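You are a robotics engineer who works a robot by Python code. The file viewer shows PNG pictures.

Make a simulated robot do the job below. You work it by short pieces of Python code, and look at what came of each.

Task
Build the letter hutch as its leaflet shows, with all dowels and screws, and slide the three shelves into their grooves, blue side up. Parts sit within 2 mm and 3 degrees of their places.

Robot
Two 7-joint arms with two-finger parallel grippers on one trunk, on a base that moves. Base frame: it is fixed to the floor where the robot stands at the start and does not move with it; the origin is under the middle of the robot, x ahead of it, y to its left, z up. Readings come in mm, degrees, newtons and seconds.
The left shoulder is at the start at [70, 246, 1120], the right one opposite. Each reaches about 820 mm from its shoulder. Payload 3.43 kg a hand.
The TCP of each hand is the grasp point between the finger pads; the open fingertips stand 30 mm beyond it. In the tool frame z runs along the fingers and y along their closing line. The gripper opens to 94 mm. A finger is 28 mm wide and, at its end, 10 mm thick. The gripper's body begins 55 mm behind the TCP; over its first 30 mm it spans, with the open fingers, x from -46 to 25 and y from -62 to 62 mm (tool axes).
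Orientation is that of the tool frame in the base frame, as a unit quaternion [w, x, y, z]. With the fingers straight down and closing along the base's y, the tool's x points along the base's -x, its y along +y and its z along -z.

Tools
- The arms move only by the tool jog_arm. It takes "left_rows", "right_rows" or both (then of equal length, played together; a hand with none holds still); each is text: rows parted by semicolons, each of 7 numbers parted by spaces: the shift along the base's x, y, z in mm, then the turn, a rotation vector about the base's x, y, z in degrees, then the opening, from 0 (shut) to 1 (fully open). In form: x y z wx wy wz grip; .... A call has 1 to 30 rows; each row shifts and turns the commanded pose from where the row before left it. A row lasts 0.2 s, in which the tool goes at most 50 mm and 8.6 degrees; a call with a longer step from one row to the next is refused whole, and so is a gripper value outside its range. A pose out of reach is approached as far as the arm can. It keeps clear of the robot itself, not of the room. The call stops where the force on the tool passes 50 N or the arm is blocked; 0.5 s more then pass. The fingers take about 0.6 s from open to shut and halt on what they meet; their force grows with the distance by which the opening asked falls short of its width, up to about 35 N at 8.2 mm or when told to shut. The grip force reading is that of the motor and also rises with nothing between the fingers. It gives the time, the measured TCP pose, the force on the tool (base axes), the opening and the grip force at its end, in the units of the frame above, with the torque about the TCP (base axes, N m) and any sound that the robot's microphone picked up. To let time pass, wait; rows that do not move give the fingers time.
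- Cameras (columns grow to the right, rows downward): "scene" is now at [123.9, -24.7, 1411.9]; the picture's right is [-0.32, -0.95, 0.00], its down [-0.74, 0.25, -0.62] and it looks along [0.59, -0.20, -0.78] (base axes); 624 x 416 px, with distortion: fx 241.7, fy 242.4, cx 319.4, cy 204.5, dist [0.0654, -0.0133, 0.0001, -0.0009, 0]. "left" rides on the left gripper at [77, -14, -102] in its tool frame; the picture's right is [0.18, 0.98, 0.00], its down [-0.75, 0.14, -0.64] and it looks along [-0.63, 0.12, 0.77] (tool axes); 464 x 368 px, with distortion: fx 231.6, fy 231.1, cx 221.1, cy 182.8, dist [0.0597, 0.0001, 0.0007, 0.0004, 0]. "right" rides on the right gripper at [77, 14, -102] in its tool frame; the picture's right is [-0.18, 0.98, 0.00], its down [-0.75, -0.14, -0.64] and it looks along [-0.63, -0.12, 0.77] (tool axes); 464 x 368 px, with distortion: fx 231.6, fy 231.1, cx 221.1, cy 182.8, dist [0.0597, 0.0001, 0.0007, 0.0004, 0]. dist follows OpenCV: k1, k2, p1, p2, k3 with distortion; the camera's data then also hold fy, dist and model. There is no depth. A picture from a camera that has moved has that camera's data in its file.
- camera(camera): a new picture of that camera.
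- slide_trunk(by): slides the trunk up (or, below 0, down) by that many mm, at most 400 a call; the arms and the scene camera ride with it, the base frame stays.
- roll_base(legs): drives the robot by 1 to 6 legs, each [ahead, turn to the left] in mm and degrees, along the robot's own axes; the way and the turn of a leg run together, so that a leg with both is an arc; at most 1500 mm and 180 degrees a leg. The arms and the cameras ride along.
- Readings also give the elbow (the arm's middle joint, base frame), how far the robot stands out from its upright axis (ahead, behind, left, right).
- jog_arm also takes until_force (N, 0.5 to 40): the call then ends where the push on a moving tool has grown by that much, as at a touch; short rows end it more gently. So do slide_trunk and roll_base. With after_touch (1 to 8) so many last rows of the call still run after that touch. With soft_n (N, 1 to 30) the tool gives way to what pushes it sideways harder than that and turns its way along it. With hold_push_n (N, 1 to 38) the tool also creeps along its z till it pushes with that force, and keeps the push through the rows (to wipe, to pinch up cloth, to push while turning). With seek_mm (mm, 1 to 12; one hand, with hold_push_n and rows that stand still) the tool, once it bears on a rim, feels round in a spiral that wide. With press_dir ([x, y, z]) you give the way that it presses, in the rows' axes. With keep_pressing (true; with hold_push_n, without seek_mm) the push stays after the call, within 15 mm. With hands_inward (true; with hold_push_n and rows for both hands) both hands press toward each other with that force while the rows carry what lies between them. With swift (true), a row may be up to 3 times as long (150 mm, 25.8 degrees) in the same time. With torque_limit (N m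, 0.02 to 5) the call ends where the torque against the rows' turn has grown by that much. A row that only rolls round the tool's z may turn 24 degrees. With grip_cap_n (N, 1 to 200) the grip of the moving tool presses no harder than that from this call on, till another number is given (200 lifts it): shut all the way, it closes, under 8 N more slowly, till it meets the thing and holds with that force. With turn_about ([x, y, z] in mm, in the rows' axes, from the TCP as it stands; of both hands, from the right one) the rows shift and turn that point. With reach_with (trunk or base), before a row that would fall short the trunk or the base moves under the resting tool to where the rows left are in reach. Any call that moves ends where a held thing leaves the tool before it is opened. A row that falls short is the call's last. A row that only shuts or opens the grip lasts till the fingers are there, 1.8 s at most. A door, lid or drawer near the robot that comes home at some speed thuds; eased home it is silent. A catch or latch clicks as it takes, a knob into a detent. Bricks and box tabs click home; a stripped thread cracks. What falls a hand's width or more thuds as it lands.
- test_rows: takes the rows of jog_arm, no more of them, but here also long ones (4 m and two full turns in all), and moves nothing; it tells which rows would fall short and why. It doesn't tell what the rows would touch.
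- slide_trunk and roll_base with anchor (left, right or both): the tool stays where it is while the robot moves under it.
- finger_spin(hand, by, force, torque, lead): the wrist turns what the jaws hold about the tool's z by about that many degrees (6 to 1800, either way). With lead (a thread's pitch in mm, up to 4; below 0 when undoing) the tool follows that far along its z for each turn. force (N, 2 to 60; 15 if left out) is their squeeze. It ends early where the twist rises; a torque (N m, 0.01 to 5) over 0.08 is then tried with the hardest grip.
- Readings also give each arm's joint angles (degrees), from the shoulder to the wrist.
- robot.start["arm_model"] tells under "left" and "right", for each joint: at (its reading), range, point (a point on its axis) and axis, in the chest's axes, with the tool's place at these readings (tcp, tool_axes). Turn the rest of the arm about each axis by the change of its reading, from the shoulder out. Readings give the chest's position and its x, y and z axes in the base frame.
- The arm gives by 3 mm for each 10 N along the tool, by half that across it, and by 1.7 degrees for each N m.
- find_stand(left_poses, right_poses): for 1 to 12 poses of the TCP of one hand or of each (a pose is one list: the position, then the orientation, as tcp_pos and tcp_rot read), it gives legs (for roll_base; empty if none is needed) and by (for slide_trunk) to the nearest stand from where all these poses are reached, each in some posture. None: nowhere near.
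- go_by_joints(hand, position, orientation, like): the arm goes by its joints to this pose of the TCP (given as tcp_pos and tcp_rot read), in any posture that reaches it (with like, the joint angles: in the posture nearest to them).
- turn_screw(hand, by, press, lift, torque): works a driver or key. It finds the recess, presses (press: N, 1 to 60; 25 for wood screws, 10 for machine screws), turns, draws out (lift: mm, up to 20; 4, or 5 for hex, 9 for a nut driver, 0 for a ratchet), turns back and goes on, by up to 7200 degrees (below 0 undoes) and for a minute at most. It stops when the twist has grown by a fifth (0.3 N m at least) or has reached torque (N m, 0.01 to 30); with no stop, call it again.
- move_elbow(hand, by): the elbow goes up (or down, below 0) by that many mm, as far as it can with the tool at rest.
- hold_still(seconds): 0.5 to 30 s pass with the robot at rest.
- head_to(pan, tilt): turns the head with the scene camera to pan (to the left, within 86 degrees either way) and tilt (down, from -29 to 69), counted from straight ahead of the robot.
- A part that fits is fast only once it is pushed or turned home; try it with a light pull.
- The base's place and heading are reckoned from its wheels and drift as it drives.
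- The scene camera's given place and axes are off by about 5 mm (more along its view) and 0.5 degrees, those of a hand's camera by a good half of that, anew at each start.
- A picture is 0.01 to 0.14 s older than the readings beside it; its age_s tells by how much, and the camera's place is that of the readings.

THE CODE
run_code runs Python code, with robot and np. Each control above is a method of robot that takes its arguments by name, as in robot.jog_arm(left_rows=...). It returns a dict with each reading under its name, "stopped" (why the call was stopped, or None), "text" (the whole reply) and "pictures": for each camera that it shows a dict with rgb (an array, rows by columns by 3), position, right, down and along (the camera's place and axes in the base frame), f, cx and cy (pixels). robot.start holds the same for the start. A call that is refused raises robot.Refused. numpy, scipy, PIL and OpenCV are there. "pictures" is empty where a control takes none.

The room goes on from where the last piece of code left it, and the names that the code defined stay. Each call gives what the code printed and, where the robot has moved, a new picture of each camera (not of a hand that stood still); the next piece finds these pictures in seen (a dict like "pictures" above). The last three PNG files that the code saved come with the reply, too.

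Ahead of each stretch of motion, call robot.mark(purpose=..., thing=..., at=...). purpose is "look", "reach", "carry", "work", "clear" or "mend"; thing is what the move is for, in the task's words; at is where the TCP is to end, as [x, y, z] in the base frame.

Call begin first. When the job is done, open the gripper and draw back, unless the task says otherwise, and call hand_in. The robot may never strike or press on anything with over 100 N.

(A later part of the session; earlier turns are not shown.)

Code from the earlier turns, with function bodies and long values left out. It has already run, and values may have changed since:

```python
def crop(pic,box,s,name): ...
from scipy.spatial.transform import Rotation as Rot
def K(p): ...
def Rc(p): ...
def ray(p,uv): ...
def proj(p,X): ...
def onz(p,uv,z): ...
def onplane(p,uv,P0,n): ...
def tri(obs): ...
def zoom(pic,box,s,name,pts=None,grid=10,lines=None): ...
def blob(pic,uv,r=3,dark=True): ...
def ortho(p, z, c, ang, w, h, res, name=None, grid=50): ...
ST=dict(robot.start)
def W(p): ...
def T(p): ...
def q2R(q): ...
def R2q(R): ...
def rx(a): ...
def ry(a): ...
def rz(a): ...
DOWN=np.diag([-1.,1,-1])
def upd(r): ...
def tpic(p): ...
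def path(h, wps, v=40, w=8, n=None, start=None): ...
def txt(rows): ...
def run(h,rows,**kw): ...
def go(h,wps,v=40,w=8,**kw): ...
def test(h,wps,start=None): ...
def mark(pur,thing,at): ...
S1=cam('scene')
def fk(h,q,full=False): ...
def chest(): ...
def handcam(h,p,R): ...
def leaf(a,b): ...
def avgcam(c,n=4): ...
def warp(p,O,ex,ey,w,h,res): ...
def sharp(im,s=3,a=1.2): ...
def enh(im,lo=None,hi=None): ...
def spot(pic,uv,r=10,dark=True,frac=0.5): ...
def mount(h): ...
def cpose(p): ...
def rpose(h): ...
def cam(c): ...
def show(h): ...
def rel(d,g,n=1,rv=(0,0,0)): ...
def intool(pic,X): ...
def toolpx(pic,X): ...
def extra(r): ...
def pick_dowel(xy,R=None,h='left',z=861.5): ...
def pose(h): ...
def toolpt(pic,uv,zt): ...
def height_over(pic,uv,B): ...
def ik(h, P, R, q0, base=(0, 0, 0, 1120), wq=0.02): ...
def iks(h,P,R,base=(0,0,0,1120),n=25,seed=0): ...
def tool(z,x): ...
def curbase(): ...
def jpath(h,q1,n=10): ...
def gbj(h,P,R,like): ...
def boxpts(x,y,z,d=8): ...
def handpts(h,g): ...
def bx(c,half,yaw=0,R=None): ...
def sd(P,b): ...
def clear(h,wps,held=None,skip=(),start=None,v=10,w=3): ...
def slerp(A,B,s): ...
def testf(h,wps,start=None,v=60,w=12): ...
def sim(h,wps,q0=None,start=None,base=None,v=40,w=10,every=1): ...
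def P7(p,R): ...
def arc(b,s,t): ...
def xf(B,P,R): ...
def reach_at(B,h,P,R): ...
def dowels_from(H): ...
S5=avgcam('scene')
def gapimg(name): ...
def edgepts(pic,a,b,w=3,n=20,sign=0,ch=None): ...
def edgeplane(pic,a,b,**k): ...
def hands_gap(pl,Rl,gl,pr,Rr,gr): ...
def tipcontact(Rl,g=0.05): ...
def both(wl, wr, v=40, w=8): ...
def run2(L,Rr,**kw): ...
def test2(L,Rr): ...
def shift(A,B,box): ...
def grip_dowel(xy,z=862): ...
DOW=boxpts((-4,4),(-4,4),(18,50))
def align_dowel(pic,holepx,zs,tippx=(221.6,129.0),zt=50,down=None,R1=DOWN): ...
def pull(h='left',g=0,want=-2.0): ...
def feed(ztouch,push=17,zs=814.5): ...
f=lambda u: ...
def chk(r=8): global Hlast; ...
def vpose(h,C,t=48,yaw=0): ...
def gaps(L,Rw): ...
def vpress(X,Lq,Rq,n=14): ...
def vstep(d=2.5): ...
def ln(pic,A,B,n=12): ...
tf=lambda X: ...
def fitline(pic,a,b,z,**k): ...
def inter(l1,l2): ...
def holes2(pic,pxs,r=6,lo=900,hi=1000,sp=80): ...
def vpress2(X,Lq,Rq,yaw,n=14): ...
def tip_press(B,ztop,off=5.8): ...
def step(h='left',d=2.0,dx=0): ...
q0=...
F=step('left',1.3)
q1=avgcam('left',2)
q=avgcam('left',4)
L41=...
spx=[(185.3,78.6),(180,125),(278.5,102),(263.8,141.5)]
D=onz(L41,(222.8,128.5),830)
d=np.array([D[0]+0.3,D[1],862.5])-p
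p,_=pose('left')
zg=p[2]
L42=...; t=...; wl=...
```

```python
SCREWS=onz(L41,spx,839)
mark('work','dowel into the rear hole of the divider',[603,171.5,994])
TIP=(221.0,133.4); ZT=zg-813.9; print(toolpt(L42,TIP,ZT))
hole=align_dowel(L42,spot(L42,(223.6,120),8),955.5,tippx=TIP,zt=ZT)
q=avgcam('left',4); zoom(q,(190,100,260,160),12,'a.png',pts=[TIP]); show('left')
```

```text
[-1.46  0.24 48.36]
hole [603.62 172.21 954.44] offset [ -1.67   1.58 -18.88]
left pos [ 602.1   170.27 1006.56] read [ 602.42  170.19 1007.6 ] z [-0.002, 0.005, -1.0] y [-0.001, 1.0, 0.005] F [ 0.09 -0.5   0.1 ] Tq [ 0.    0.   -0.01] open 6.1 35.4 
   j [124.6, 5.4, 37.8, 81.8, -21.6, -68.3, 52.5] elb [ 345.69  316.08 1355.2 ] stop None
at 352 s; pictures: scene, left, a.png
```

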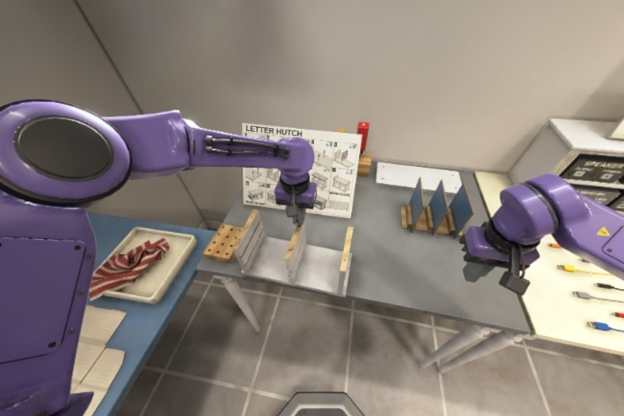

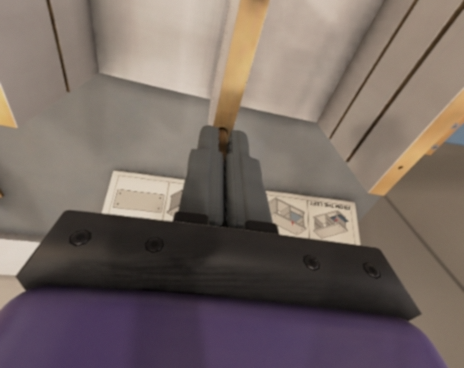

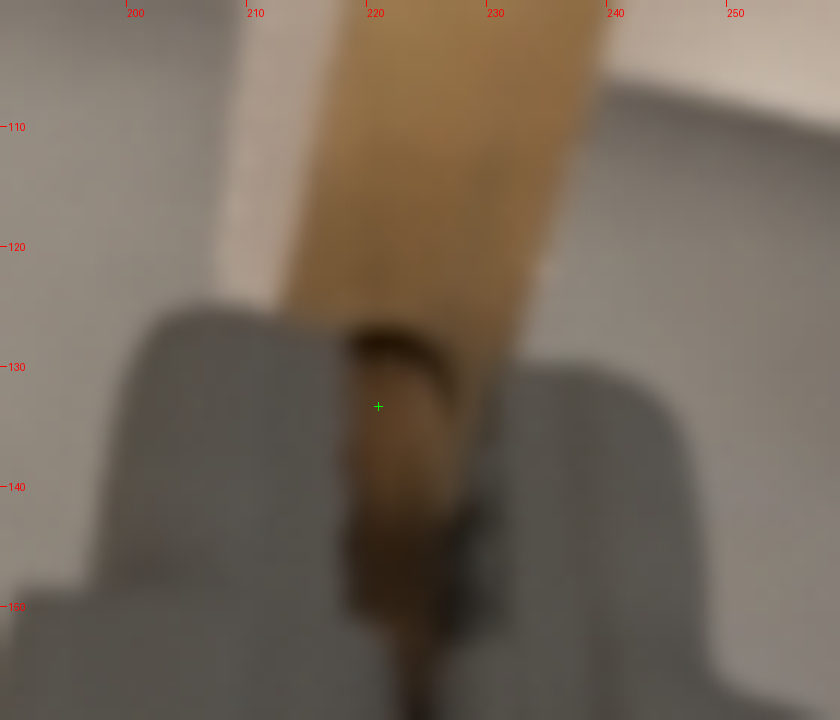

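```python
TIP=(221.3,133.6); pz=pose('left')[0][2]
d=toolpt(q,(221.9,131.8),pz-955.5)-toolpt(q,TIP,ZT); print(d)
r=run('left',rel([-d[0]*.8,d[1]*.85,-2],0,1)+rel([0,0,-13],0,6),until_force=6); p,R=pose('left'); dep=955.5+ZT-p[2]; print('stop at',p,'depth',dep,T(r['left_force']))
if dep>4:
    r=run('left',rel([0,0,0],0,7),hold_push_n=24); show('left'); F=T(r['left_force'])[2]
    run('left',rel([0,0,F*0.45],.16,1)+rel([0,0,0],.16,1)+rel([0,0,22],.16,1)); show('left')
    q=avgcam('left',4); zoom(q,(190,100,260,170),12,'a.png')
```

```text
[0.09 0.43 2.7 ]
STOP stopped in row 7 (left hand): the force on the tool changed by as much as was asked; the commanded pose now lies on the row's line, as far along as the tool got
stop at [603.38 172.11 996.88] depth 6.9794631085659375 [-0.26  0.12 -1.5 ]
left pos [601.91 171.76 989.4 ] read [601.75 171.11 989.3 ] z [0.007, 0.003, -1.0] y [-0.002, 1.0, 0.003] F [-1.02  0.14 18.3 ] Tq [-0.06 -0.06 -0.01] open 6.1 34.8 
   j [122.9, 4.7, 36.6, 81.5, -23.0, -65.2, 51.4] elb [ 349.79  314.33 1346.1 ] stop None
left pos [ 602.45  171.94 1009.95] read [ 602.84  172.17 1010.3 ] z [-0.001, 0.003, -1.0] y [-0.001, 1.0, 0.003] F [-0.47 -0.18  0.9 ] Tq [-0.01  0.02 -0.01] open 15.2 0.1 
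   j [125.5, 5.2, 37.1, 82.0, -20.4, -68.1, 51.6] elb [ 344.47  313.68 1357.7 ] stop None
at 357 s; pictures: scene, left, a.png
```

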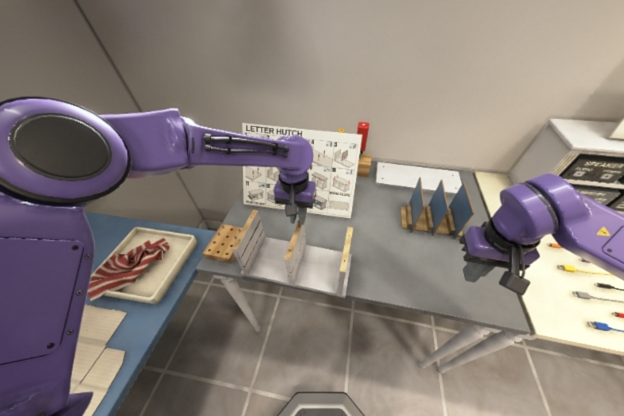

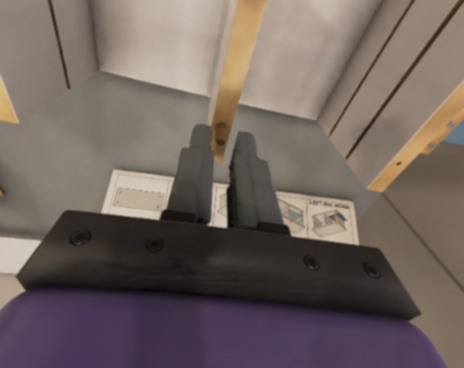

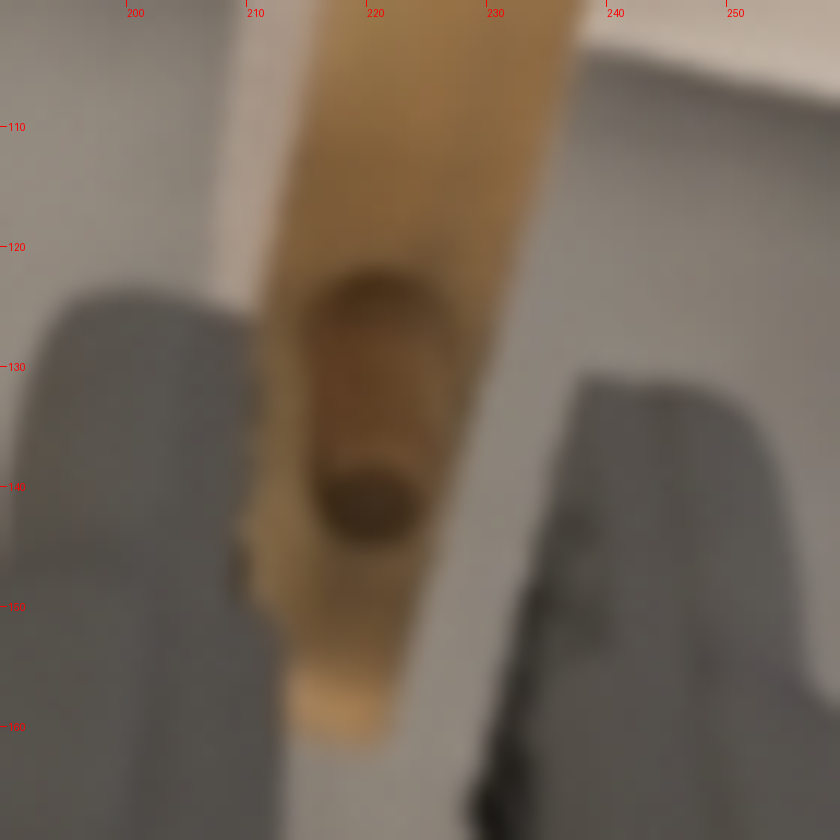

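```python
B=onz(q,(220.9,127.2),955.5); Tp=height_over(q,(220.2,141.6),B); print(B,Tp)
tip_press(B,max(Tp[2],976.5)+1.5)
F=T(ST['left_force'])[2]
for i in range(5):
    F=step('left',3.5 if F<39.5 else 2.0)
    if F>44.2: break
```

```text
[601.59 171.67 955.5 ] [601.68 171.17 976.23]
[] [-2.22  3.54 38.5 ] [601.64 178.34 997.83]
[-1.38  2.65 39.58] [600.64 178.49 997.14] []
[-1.4   2.77 41.63] [602.01 177.82 994.79] []
[-0.43  3.21 42.81] [601.42 177.39 994.54] []
[-1.31  3.53 47.44] [601.46 177.28 994.43] []
at 365 s; pictures: scene, right, left
```

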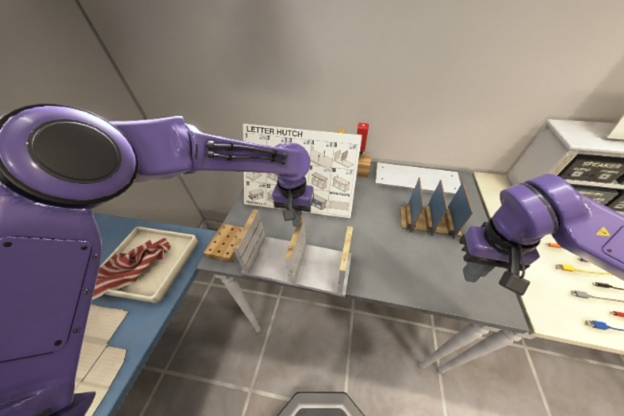

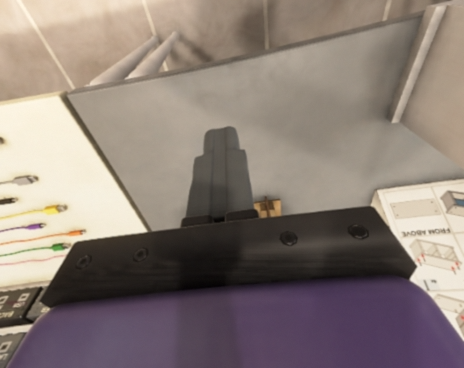

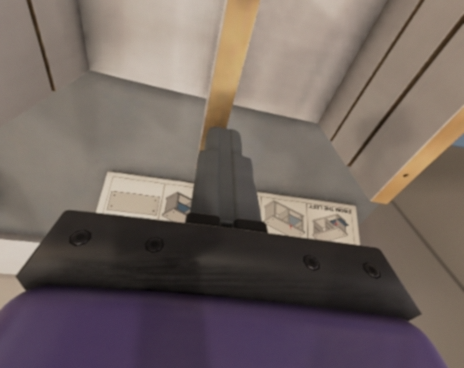

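```python
S10=avgcam('scene',6); zoom(S10,(340,105,500,250),7,'a.png'); zoom(S10,(190,260,560,416),3,'b.png',grid=20)
ortho(S10,814,(960,-200),0,640,460,0.6,'c.png',grid=50); print(S10['position'])
```

```text
[ 198.02   29.1  1507.2 ]
at 365 s; pictures: a.png, b.png, c.png
```

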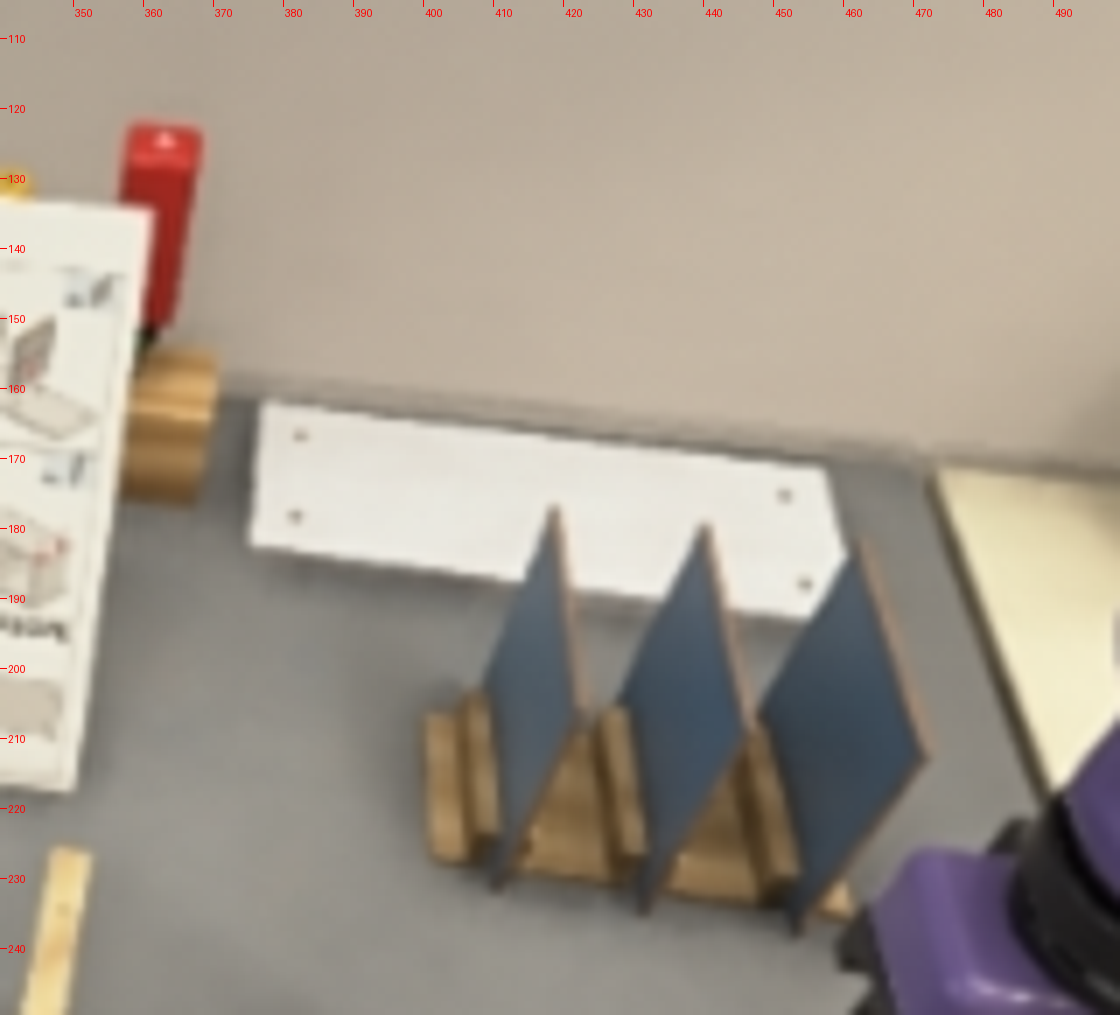

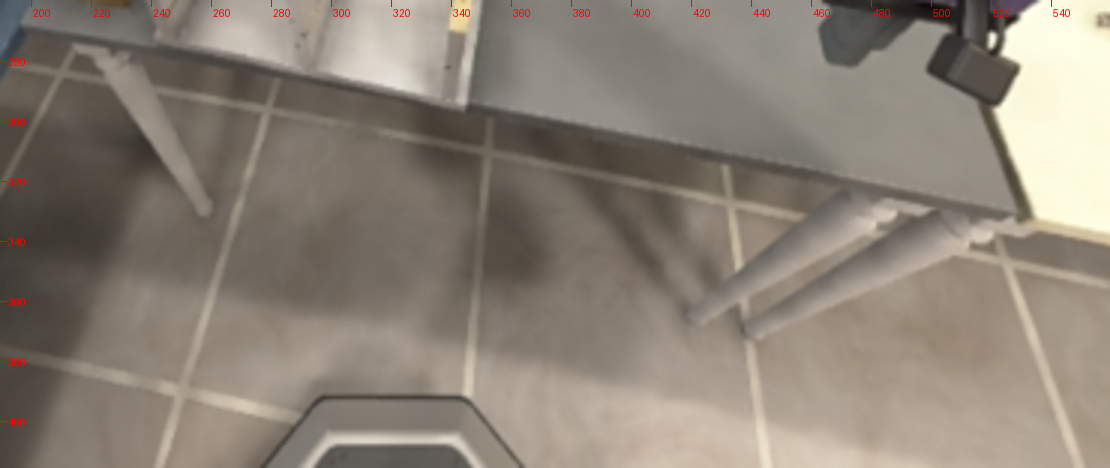

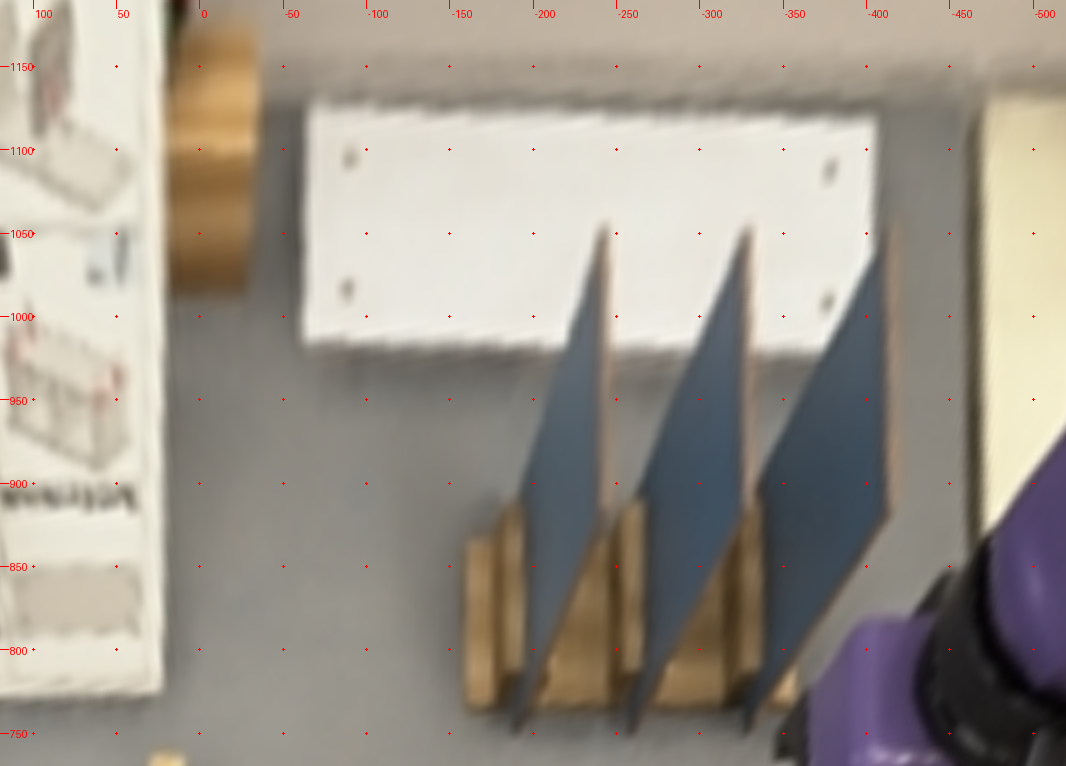

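```python
sc=[(k,v) for k,v in globals().items() if isinstance(v,dict) and 'rgb' in v and v['rgb'].shape[1]==624]
for k,v in sc: print(k,np.round(v['position']),np.round(v['along'],2),proj(v,np.array([1030,15,1000.])).round())
print('feet',onz(S10,[(258,330),(420,366),(440,371)],0))
c,C=chest(); 
for z in (150,200,250,300,350):
    P=onz(S10,[(297,392),(345,392),(277,416),(364,416)],z); print(z,((P-c)@C)[:,:2].round().tolist())
```

```text
S1 [ 131.   -1. 1416.] [ 0.67 -0.   -0.74] [314. 100.]
s [ 206.   31. 1501.] [ 0.66  0.12 -0.74] [364. 134.]
S2 [ 131.   -0. 1416.] [ 0.67 -0.   -0.74] [314. 100.]
S3 [ 132.   -1. 1416.] [ 0.67 -0.   -0.74] [314. 100.]
S4 [ 131.    0. 1416.] [ 0.67 -0.   -0.74] [314. 100.]
S5 [ 281.   86. 1417.] [ 0.61  0.27 -0.74] [442. 137.]
S6 [ 277.   82. 1418.] [ 0.62  0.28 -0.74] [440. 137.]
S7 [ 206.   31. 1503.] [ 0.66  0.12 -0.74] [364. 134.]
S10 [ 198.   29. 1507.] [ 0.66  0.12 -0.74] [364. 135.]
feet [[ 541.86  446.76    0.  ]
 [ 541.02 -433.43    0.  ]
 [ 540.15 -529.59    0.  ]]
150 [[253.0, 96.0], [253.0, -114.0], [178.0, 174.0], [178.0, -186.0]]
200 [[248.0, 92.0], [248.0, -110.0], [176.0, 167.0], [176.0, -180.0]]
250 [[244.0, 89.0], [244.0, -105.0], [175.0, 161.0], [174.0, -173.0]]
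300 [[239.0, 85.0], [239.0, -101.0], [173.0, 154.0], [172.0, -166.0]]
350 [[235.0, 82.0], [234.0, -97.0], [171.0, 148.0], [171.0, -159.0]]
at 365 s; pictures: none, as the robot has not moved
```

```python
zoom(S1,(290,75,350,150),10,'a.png',grid=5); zoom(S5,(415,110,475,190),10,'b.png',grid=5); zoom(S10,(330,110,390,185),10,'c.png',grid=5)
```

```text
at 365 s; pictures: a.png, b.png, c.png
```

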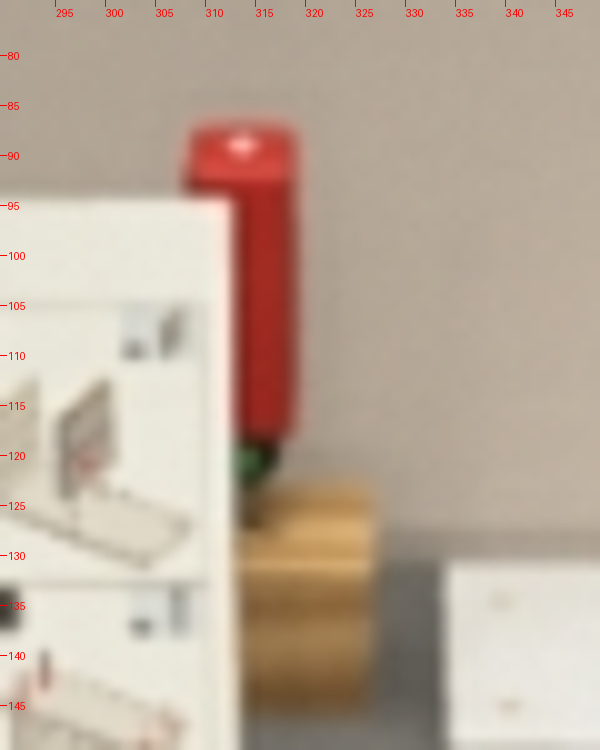

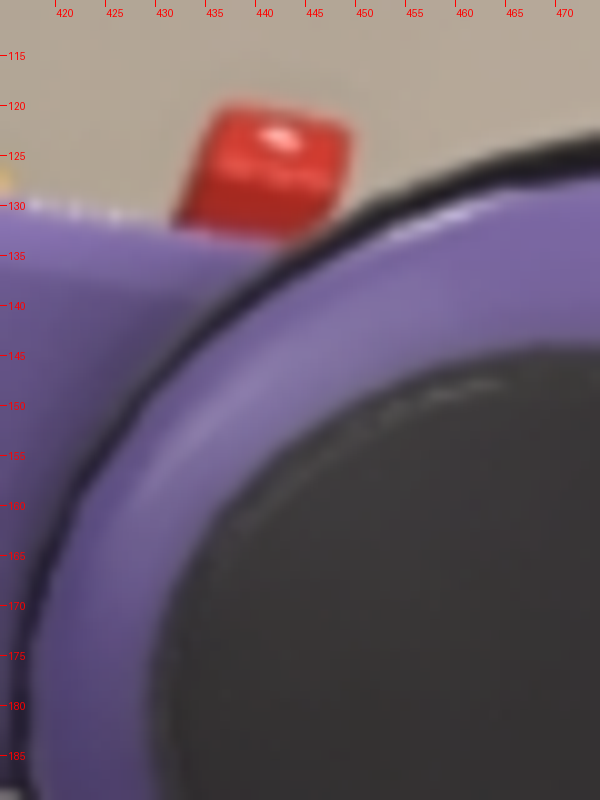

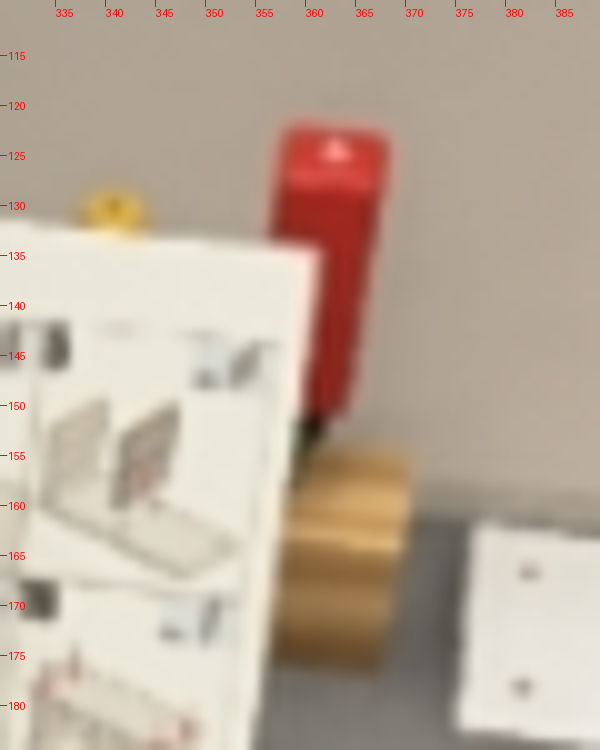

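```python
X,e=tri([(S1,(313.6,89.2)),(S5,(442.3,123.4)),(S10,(363,124.6))]); print('driver top',X,e)
print('holder front right foot',onz(S1,(326,146),800),onz(S10,(367.3,177),800))
F=onz(S10,(367.3,177),800); print('holder top front',height_over(S10,(369.5,164.5),F))
zt=height_over(S10,(369.5,164.5),F)[2]; print('holder top back',onz(S10,(370.5,154.5),zt),'driver foot',onz(S10,(360,158.5),zt),onz(S1,(313.6,126.5),zt))
print('leaflet corner',tri([(S1,(312.7,94.3)),(S10,(361.5,134.3))]))
for nm,pic,P in (('S1',S1,[(308.3,92),(319,92)]),('S10',S10,[(357,128),(367.8,128.8)])): print(nm,onz(pic,P,X[2]))
print('body bottom',onplane(S10,(361,151),X-[18,0,0],[1,0,0]))
Ht=onz(S10,[spot(S10,a,4) for a in [(381.6,178.4),(382.4,166.7),(454.5,188),(451.6,175.3)]],814); print(Ht,Ht.mean(0))
print('corners',onz(S10,[(375,182.6),(376.7,161.8),(457.3,171.2)],814))
print('shelf tops',[tri([(S10,a),(S1,b)]) for a,b in []])
```

```text
driver top [1106.32   20.38 1003.02] [array([-0.94,  0.49]), array([0.55, 0.16]), array([ 0.57, -0.45])]
holder front right foot [1027.93  -34.22  800.  ] [1029.64  -28.9   800.  ]
holder top front [1029.71  -27.9   868.53]
holder top back [1100.06  -28.67  868.53] driver foot [1063.5    14.15  868.53] [1069.21   18.96  868.53]
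leaflet corner (array([ 945.49,   20.42, 1055.8 ]), [array([-1.  ,  0.23]), array([ 1.01, -0.12])])
S1 [[1086.18   36.99 1003.02]
 [1086.15   -4.33 1003.02]]
S10 [[1073.12   43.67 1003.02]
 [1074.55    1.89 1003.02]]
body bottom [1088.32   14.41  889.46]
[[1016.27  -88.82  814.  ]
 [1094.35  -90.35  814.  ]
 [1007.95 -376.85  814.  ]
 [1087.53 -378.69  814.  ]] [1051.53 -233.68  814.  ]
corners [[ 983.36  -61.43  814.  ]
 [1126.29  -64.1   814.  ]
 [1119.81 -406.39  814.  ]]
shelf tops []
at 365 s; pictures: none, as the robot has not moved
```

```python
c,C=chest(); Cz=rz(10.68)
def probe(z,Rt,xs,y=0):
    p,R=pose('right'); rows=[]
    def seg(p0,R0,p1,R1): return np.r_[W(p1-p0),W(Rot.from_matrix(R1@R0.T).as_rotvec(degrees=True)),0]
    P=[np.r_[c[:2],0]+Cz@np.array([x,y,z]) for x in xs]
    rows.append(seg(p,R,P[0],Rt))
    for a,b in zip(P[:-1],P[1:]): rows.append(seg(a,Rt,b,Rt))
    return robot.test_rows(right_rows=txt(rows))['text']
xs=list(range(300,-101,-20))
for z in (780,650):
    for Rt,nm in ((Cz@rz(90)@DOWN,'down'),(Cz@rx(50)@rz(60)@DOWN,'lean')):
        print(z,nm,probe(z,Rt,xs)[:420]); 
```

```text
780 down right hand would fall short: row 17, 18, 19, 20, 21 (row 17: the arm would meet the robot's body; short by 14.0 mm and 0.0 degrees; no clear posture reaches the last pose from here; it does with the base -100.0 mm ahead and 0.0 to the left; with reach_with the robot looks for a place from which the rows are in reach)
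780 lean right hand would fall short: row 16, 17, 18, 19, 20, 21 (row 16: the arm would meet the robot's body; short by 13.0 mm and 0.0 degrees; no clear posture reaches the last pose from here; it does with the base 200.0 mm ahead and 0.0 to the left; with reach_with the robot looks for a place from which the rows are in reach)
650 down right hand would fall short: row 17, 18, 19, 20, 21 (row 17: the arm would meet the robot's body; short by 14.0 mm and 0.0 degrees; no clear posture reaches the last pose from here; it does with the base -100.0 mm ahead and 0.0 to the left; with reach_with the robot looks for a place from which the rows are in reach)
650 lean right hand would fall short: row 16, 17, 18, 19, 20, 21 (row 16: the arm would meet the robot's body; short by 14.0 mm and 0.0 degrees; no clear posture reaches the last pose from here; it does with the base 200.0 mm ahead and 0.0 to the left; with reach_with the robot looks for a place from which the rows are in reach)
at 365 s; pictures: scene
```

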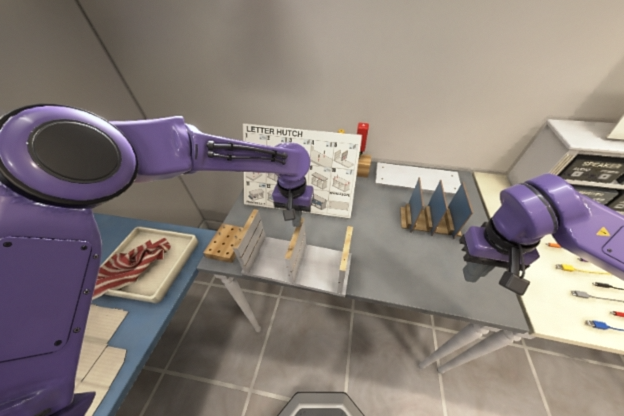

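```python
from scipy.optimize import fsolve
b0=curbase(); B1=(495,-98,-8,b0[3])
def twoleg(b0,B,s1):
    f=lambda x:np.array(arc(arc(b0,s1,x[0]),x[1],x[2])[:3])-np.array(B[:3])
    x=fsolve(f,[-30,400,10]); return [[s1,round(x[0],1)],[round(x[1],1),round(x[2],1)]]
legs=twoleg(b0,B1,70); print(b0,legs)
def tobase(B,P,R): return rz(-B[2])@(np.array(P,float)-[B[0],B[1],0]),rz(-B[2])@R
def frombase(B,P,R): return rz(B[2])@np.array(P,float)+[B[0],B[1],0],rz(B[2])@R
SL=rz(90-1.5)@DOWN; SR=rz(-90-1.5)@DOWN
TL=frombase(b0,*tobase(B1,[1000,-105,1030],SL)); TR=frombase(b0,*tobase(B1,[1000,-385,1030],SR)); print(TL[0],TR[0])
sl=(pose('left')[0]+[0,0,36],DOWN)
wl=[(TL[0],TL[1],1)]; wr=[(TR[0],TR[1],1)]
qL,_=sim('left',wl,start=sl,every=3); qR,_=sim('right',wr,every=3)
print('at stand')
qL2,_=sim('left',[([1052,-91,1000],SL,1),([1052,-91,831],SL,1),([1052,-91,1030],SL,1),([920,-91,1030],SL,1)],q0=qL,start=(np.array([1000,-105,1030.]),SL),base=B1,every=2)
qR2,_=sim('right',[([1048,-385,1000],SR,1),([1048,-385,845],SR,1),([1046,-459,831],SR,1),([1046,-459,1030],SR,1),([914,-459,1030],SR,1)],q0=qR,start=(np.array([1000,-385,1030.]),SR),base=B1,every=2)
print('cabinet',onz(S10,[(510,175),(530,210)],800)); print(tri([(S10,(551,118)),(S1,proj(S1,np.array([1100,-700,1000.])))])[0])
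```

```text
(np.float64(71.72113536734398), np.float64(6.536722544144153), np.float64(10.687978618364415), np.float64(1210.8)) [[70, np.float64(-33.4)], [np.float64(368.8), np.float64(14.7)]]
[ 552.34  161.71 1030.  ] [ 642.06 -103.52 1030.  ]
0 [ 597.  176. 1030.] [129.   4.  35.  82. -16. -69.  59.] 0.0 [ 331.  311. 1374.]
3 [ 584.  172. 1030.] [134.  -0.  29.  86.  -8. -64.  83.] 0.0 [ 320.  288. 1393.]
6 [ 570.  167. 1030.] [139.  -6.  24.  90.   0. -60. 106.] 0.0 [ 308.  261. 1408.]
9 [ 557.  163. 1030.] [143. -11.  20.  93.  10. -57. 128.] 0.0 [ 296.  232. 1419.]
0 [ 510. -215. 1049.] [  70.   80.  116.  129.   51.  119. -152.] 0.0 [ 312. -484. 1198.]
3 [ 566. -167. 1041.] [  71.   64.  115.  116.   42.  125. -127.] 0.0 [ 377. -439. 1173.]
6 [ 623. -119. 1033.] [  72.   49.  115.  100.   34.  128. -104.] 0.0 [ 424. -382. 1157.]
at stand
0 [1026.  -98. 1015.] [139. -12.  17.  89.  13. -57. 134.] 0.0 [ 792.   37. 1404.]
2 [1052.  -91.  966.] [129. -13.  14.  82.  11. -54. 132.] 0.0 [ 822.   34. 1367.]
4 [1052.  -91.  899.] [120. -14.  11.  78.   8. -47. 130.] 0.0 [ 842.   24. 1324.]
6 [1052.  -91.  831.] [109. -16.   8.  72.   6. -42. 129.] 0.0 [ 857.   16. 1272.]
8 [1052.  -91.  911.] [122. -14.  12.  79.   8. -48. 130.] 0.0 [ 839.   25. 1332.]
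10 [1052.  -91.  990.] [132. -12.  14.  83.  11. -57. 132.] 0.0 [ 814.   38. 1379.]
12 [1019.  -91. 1030.] [142. -11.  17.  92.  13. -57. 134.] 0.0 [ 783.   45. 1417.]
14 [ 953.  -91. 1030.] [152. -12.  22. 107.  12. -50. 135.] 0.0 [ 745.   45. 1445.]
0 [1024. -385. 1015.] [ 72.  40. 114.  87.  31. 126. -99.] 0.0 [ 736. -548. 1148.]
2 [1048. -385.  961.] [ 67.  35. 114.  78.  30. 119. -99.] 0.0 [ 745. -528. 1125.]
4 [1048. -385.  884.] [ 59.  32. 115.  73.  29. 109. -96.] 0.0 [ 739. -515. 1090.]
6 [1047. -422.  838.] [ 55.  33. 117.  67.  30. 102. -99.] 0.0 [ 728. -516. 1075.]
8 [1046. -459.  871.] [  58.   38.  117.   69.   32.  105. -104.] 0.0 [ 721. -537. 1093.]
10 [1046. -459.  950.] [  66.   41.  116.   75.   32.  115. -106.] 0.0 [ 724. -552. 1127.]
12 [1046. -459. 1030.] [  76.   43.  114.   77.   32.  125. -110.] 0.0 [ 730. -558. 1165.]
14 [ 980. -459. 1030.] [  70.   55.  117.   96.   35.  127. -104.] 0.0 [ 679. -596. 1159.]
16 [ 914. -459. 1030.] [ 64.  66. 121. 112.  39. 125. -98.] 0.0 [ 626. -622. 1163.]
cabinet [[1149.28 -624.55  800.  ]
 [ 948.72 -631.03  800.  ]]
[ 814.02 -439.51 1168.38]
at 365 s; pictures: none, as the robot has not moved
```

```python
mark('reach','top board',[1000,-105,1030])
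L,Rr=path('left',wl,v=40,w=8.4,start=sl),path('right',wr,v=40,w=8.4)
n=max(len(L),len(Rr)); L=rel([0,0,36+21],0,2)+path('left',wl,v=40,w=8.4,start=sl,n=n); Rr=path('right',wr,v=40,w=8.4,n=n+2)
t=test2(L,Rr); print(t,gaps(L,Rr))
if 'every row' in t:
    run2(L,Rr); show('left'); show('right')
    Lq=avgcam('left',3); zoom(Lq,(0,0,464,240),2,'a.png',grid=20)
```

```text
every row is in reach [277, 269, 252, 233, 213, 191, 166, 144, 124, 108, 94, 85, 79, 76, 78]
left pos [ 551.85  161.41 1026.6 ] read [ 551.1   161.31 1026.9 ] z [0.001, 0.002, -1.0] y [-0.953, -0.303, -0.001] F [ 0.01 -0.32 -0.4 ] Tq [-0.02  0.02 -0.01] open 93.8 0.0 
   j [144.9, -12.6, 19.6, 95.9, 12.5, -55.0, 136.1] elb [ 292.28  223.06 1421.8 ] stop None
right pos [ 647.79 -101.57 1028.24] read [ 647.5  -101.82 1028.7 ] z [-0.009, 0.0, -1.0] y [0.956, 0.292, -0.008] F [-0.27  0.97  0.1 ] Tq [-0.    0.01 -0.01] open 93.9 0.0 
   j [73.3, 43.6, 113.4, 92.8, 32.8, 128.2, -96.6] elb [ 442.16 -358.56 1155.5 ] stop None
at 368 s; pictures: scene, right, left, a.png
```

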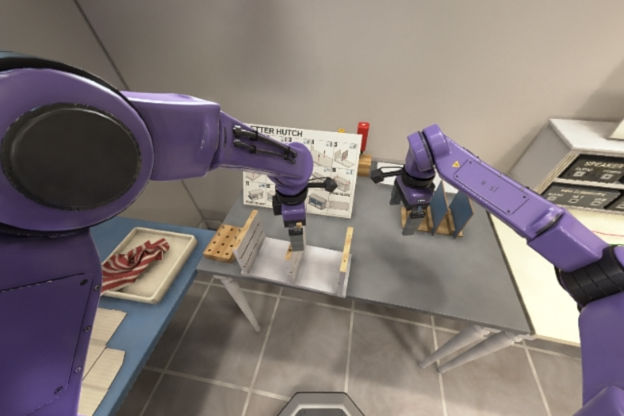

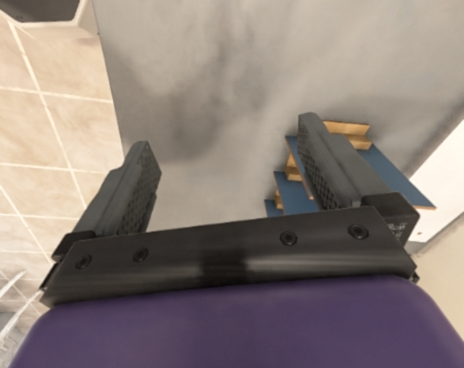

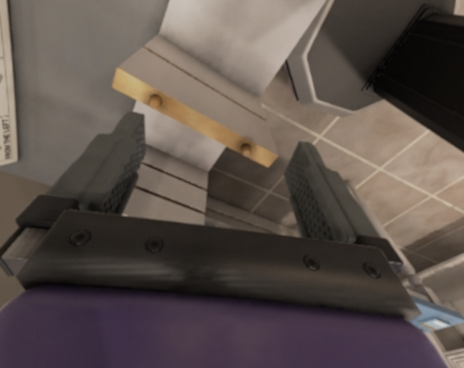

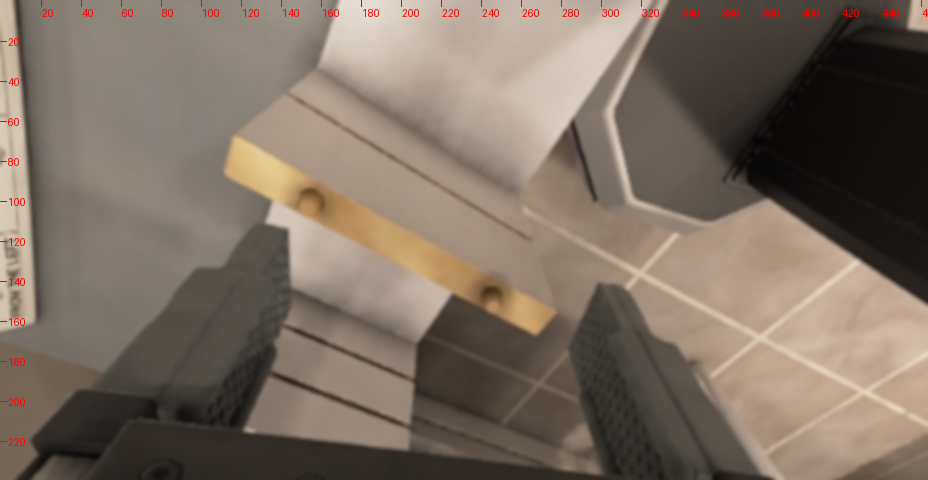

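```python
c,C=chest()
for z in (200,250,300,350):
    P=onz(Lq,[(306,55),(316,100),(355,111),(366,88),(425,10),(286,60),(298,99)],z); print(z,((P-c)@C)[:,:2].round().tolist())
print(ST['stands out'])
b=b0
for s,t in legs:
    for f in (.25,.5,.75,1):
        bb=arc(b,s*f,t*f); print(np.round(bb[:3]),frombase(bb,*tobase(b0,*pose('left')))[0].round(),frombase(bb,*tobase(b0,*pose('right')))[0].round(),'leg',round(np.hypot(bb[0]-541,bb[1]+433)-272-18))
    b=bb
```

```text
200 [[179.0, 84.0], [57.0, 210.0], [-118.0, 205.0], [-96.0, 118.0], [-102.0, -120.0], [238.0, 118.0], [126.0, 227.0]]
250 [[197.0, 79.0], [82.0, 199.0], [-83.0, 193.0], [-63.0, 111.0], [-68.0, -114.0], [254.0, 111.0], [148.0, 215.0]]
300 [[216.0, 74.0], [107.0, 187.0], [-49.0, 182.0], [-30.0, 104.0], [-35.0, -108.0], [269.0, 104.0], [169.0, 202.0]]
350 [[234.0, 69.0], [132.0, 175.0], [-15.0, 170.0], [3.0, 97.0], [-1.0, -102.0], [284.0, 97.0], [190.0, 189.0]]
[605.0, 272.0, 311.0, 503.0]
[89.  9.  2.] [ 587.   92. 1027.] [ 643. -182. 1028.] leg 342
[107.   8.  -6.] [ 611.   18. 1027.] [ 627. -261. 1028.] leg 329
[124.   5. -14.] [ 624.  -58. 1027.] [ 600. -337. 1028.] leg 315
[140.  -1. -23.] [ 626. -136. 1027.] [ 562. -408. 1028.] leg 299
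[226. -34. -19.] [ 720. -137. 1027.] [ 673. -413. 1028.] leg 218
[315. -61. -15.] [ 814. -133. 1027.] [ 785. -411. 1028.] leg 146
[404. -82. -12.] [ 907. -122. 1027.] [ 896. -402. 1028.] leg 86
[495. -98.  -8.] [ 999. -105. 1027.] [1006. -385. 1028.] leg 48
at 368 s; pictures: none, as the robot has not moved
```

```python
mark('reach','top board',[1000,-105,1028])
r=upd(robot.roll_base(legs=[[float(a),float(b)] for a,b in legs])); print(r['stopped'],extra(r),curbase()); show('left'); show('right')
L43=avgcam('left',4); R34=avgcam('right',4); S11=avgcam('scene',4)
zoom(L43,(0,0,464,240),2,'a.png',grid=20); zoom(R34,(0,0,464,240),2,'b.png',grid=20)
```

```text
None [] (np.float64(502.6773801816953), np.float64(-100.42684627960494), np.float64(-8.000065327427565), np.float64(1210.0))
left pos [1002.95 -104.05 1025.44] read [1002.86 -104.23 1025.5 ] z [-0.001, 0.002, -1.0] y [-1.0, 0.021, 0.001] F [ 0.11 -0.28  0.3 ] Tq [-0.01  0.02 -0.02] open 93.8 0.2 
   j [144.8, -12.6, 19.5, 95.9, 12.5, -55.0, 135.9] elb [ 776.3    40.06 1424.3 ] stop None
right pos [1010.18 -386.68 1028.27] read [1010.22 -386.54 1028.3 ] z [-0.007, 0.008, -1.0] y [1.0, -0.026, -0.007] F [-0.17  0.15  0.1 ] Tq [ 0.02  0.02 -0.01] open 93.9 0.1 
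   j [73.2, 43.8, 113.5, 92.9, 33.1, 127.9, -96.6] elb [ 730.71 -565.28 1156.9 ] stop None
at 373 s; pictures: scene, right, left, a.png, b.png
```

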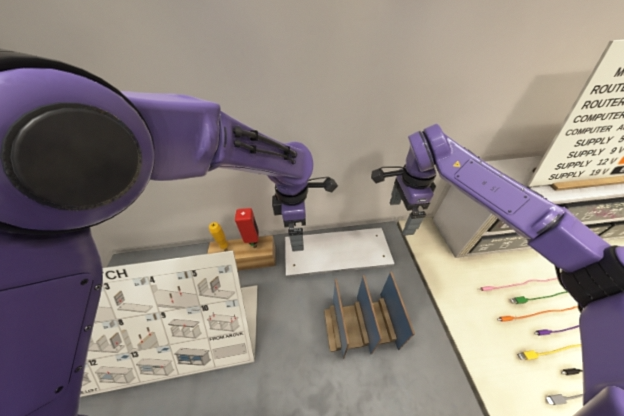

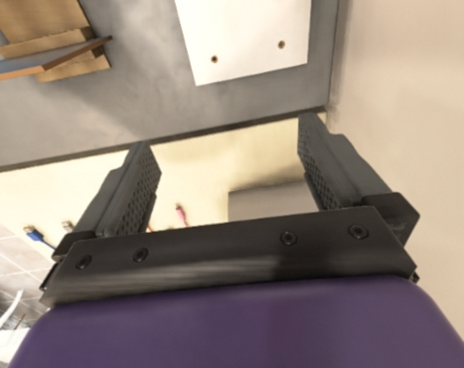

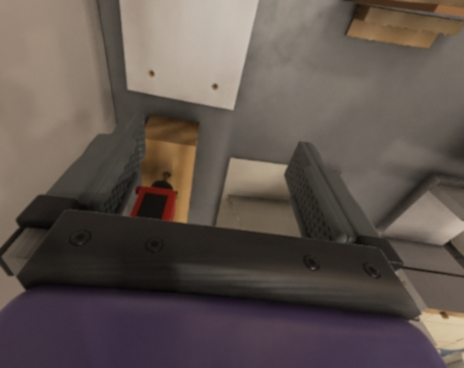

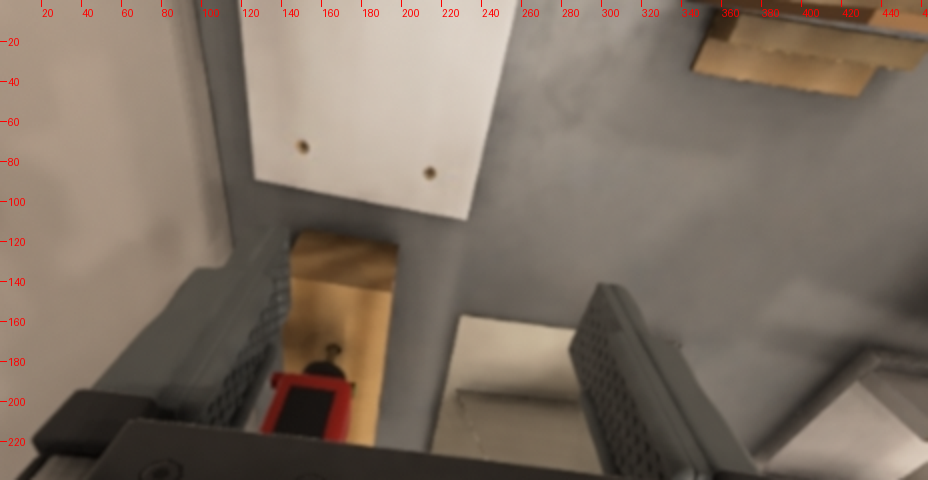

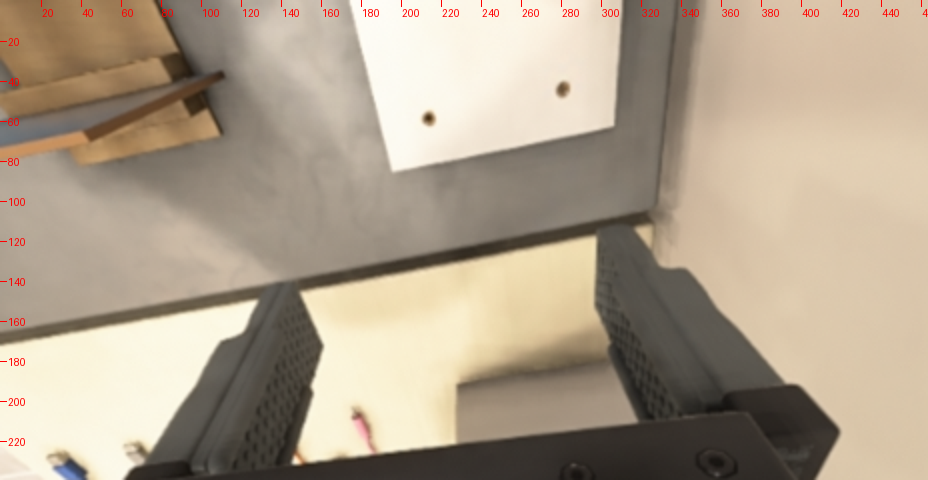

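```python
HLb=holes2(L43,[(151,72.5),(214.3,85.8)],lo=780,hi=850); HRb=holes2(R34,[(280.6,44),(213.6,58.4)],lo=780,hi=850); print(HLb,HRb)
HLb=onz(L43,[spot(L43,a,6,frac=.7) for a in [(151,72.5),(214.3,85.8)]],814); HRb=onz(R34,[spot(R34,a,6,frac=.7) for a in [(280.6,44),(213.6,58.4)]],812.5); print(HLb,HRb)
print('left corners',onz(L43,[(126.5,89),(232.8,109.2)],814),'right corners',onz(R34,[(306.3,62.5),(195.5,85)],812.5))
print('holder foot',onz(L43,[(146,114),(199,121)],800),'top',onz(L43,[(194,145)],868))
print('table edge',onz(R34,[(10,164),(150,136),(320,105)],798.5),'cream',onz(R34,[(10,170),(160,142),(290,117)],798.5),'back',onz(R34,[(327,100),(337,5)],798.5),onz(L43,[(115,120),(97,5)],800))
zoom(S11,(195,195,295,285),10,'a.png',grid=5); zoom(S11,(275,215,425,365),7,'b.png'); zoom(L43,(125,155,205,230),12,'c.png',grid=5)
```

```text
[[1087.78  -84.03  814.01]
 [1007.81  -82.03  814.01]] [[1082.03 -375.72  813.23]
 [1002.06 -373.43  813.23]]
[[1088.04  -83.87  814.  ]
 [1007.87  -81.88  814.  ]] [[1082.22 -375.93  812.5 ]
 [1002.09 -373.73  812.5 ]]
left corners [[1120.12  -58.56  814.  ]
 [ 978.5   -55.71  814.  ]] right corners [[1111.51 -402.1   812.5 ]
 [ 971.39 -398.14  812.5 ]]
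holder foot [[1100.8   -21.63  800.  ]
 [1023.35  -23.94  800.  ]] top [1024.8   -22.91  868.  ]
table edge [[ 626.04 -466.41  798.5 ]
 [ 876.29 -461.93  798.5 ]
 [1135.79 -466.56  798.5 ]] cream [[ 616.38 -477.3   798.5 ]
 [ 887.7  -475.27  798.5 ]
 [1094.09 -475.6   798.5 ]] back [[1144.74 -461.35  798.5 ]
 [1145.43 -355.88  798.5 ]] [[1146.05   -4.12  800.  ]
 [1145.74 -137.85  800.  ]]
at 373 s; pictures: a.png, b.png, c.png
```

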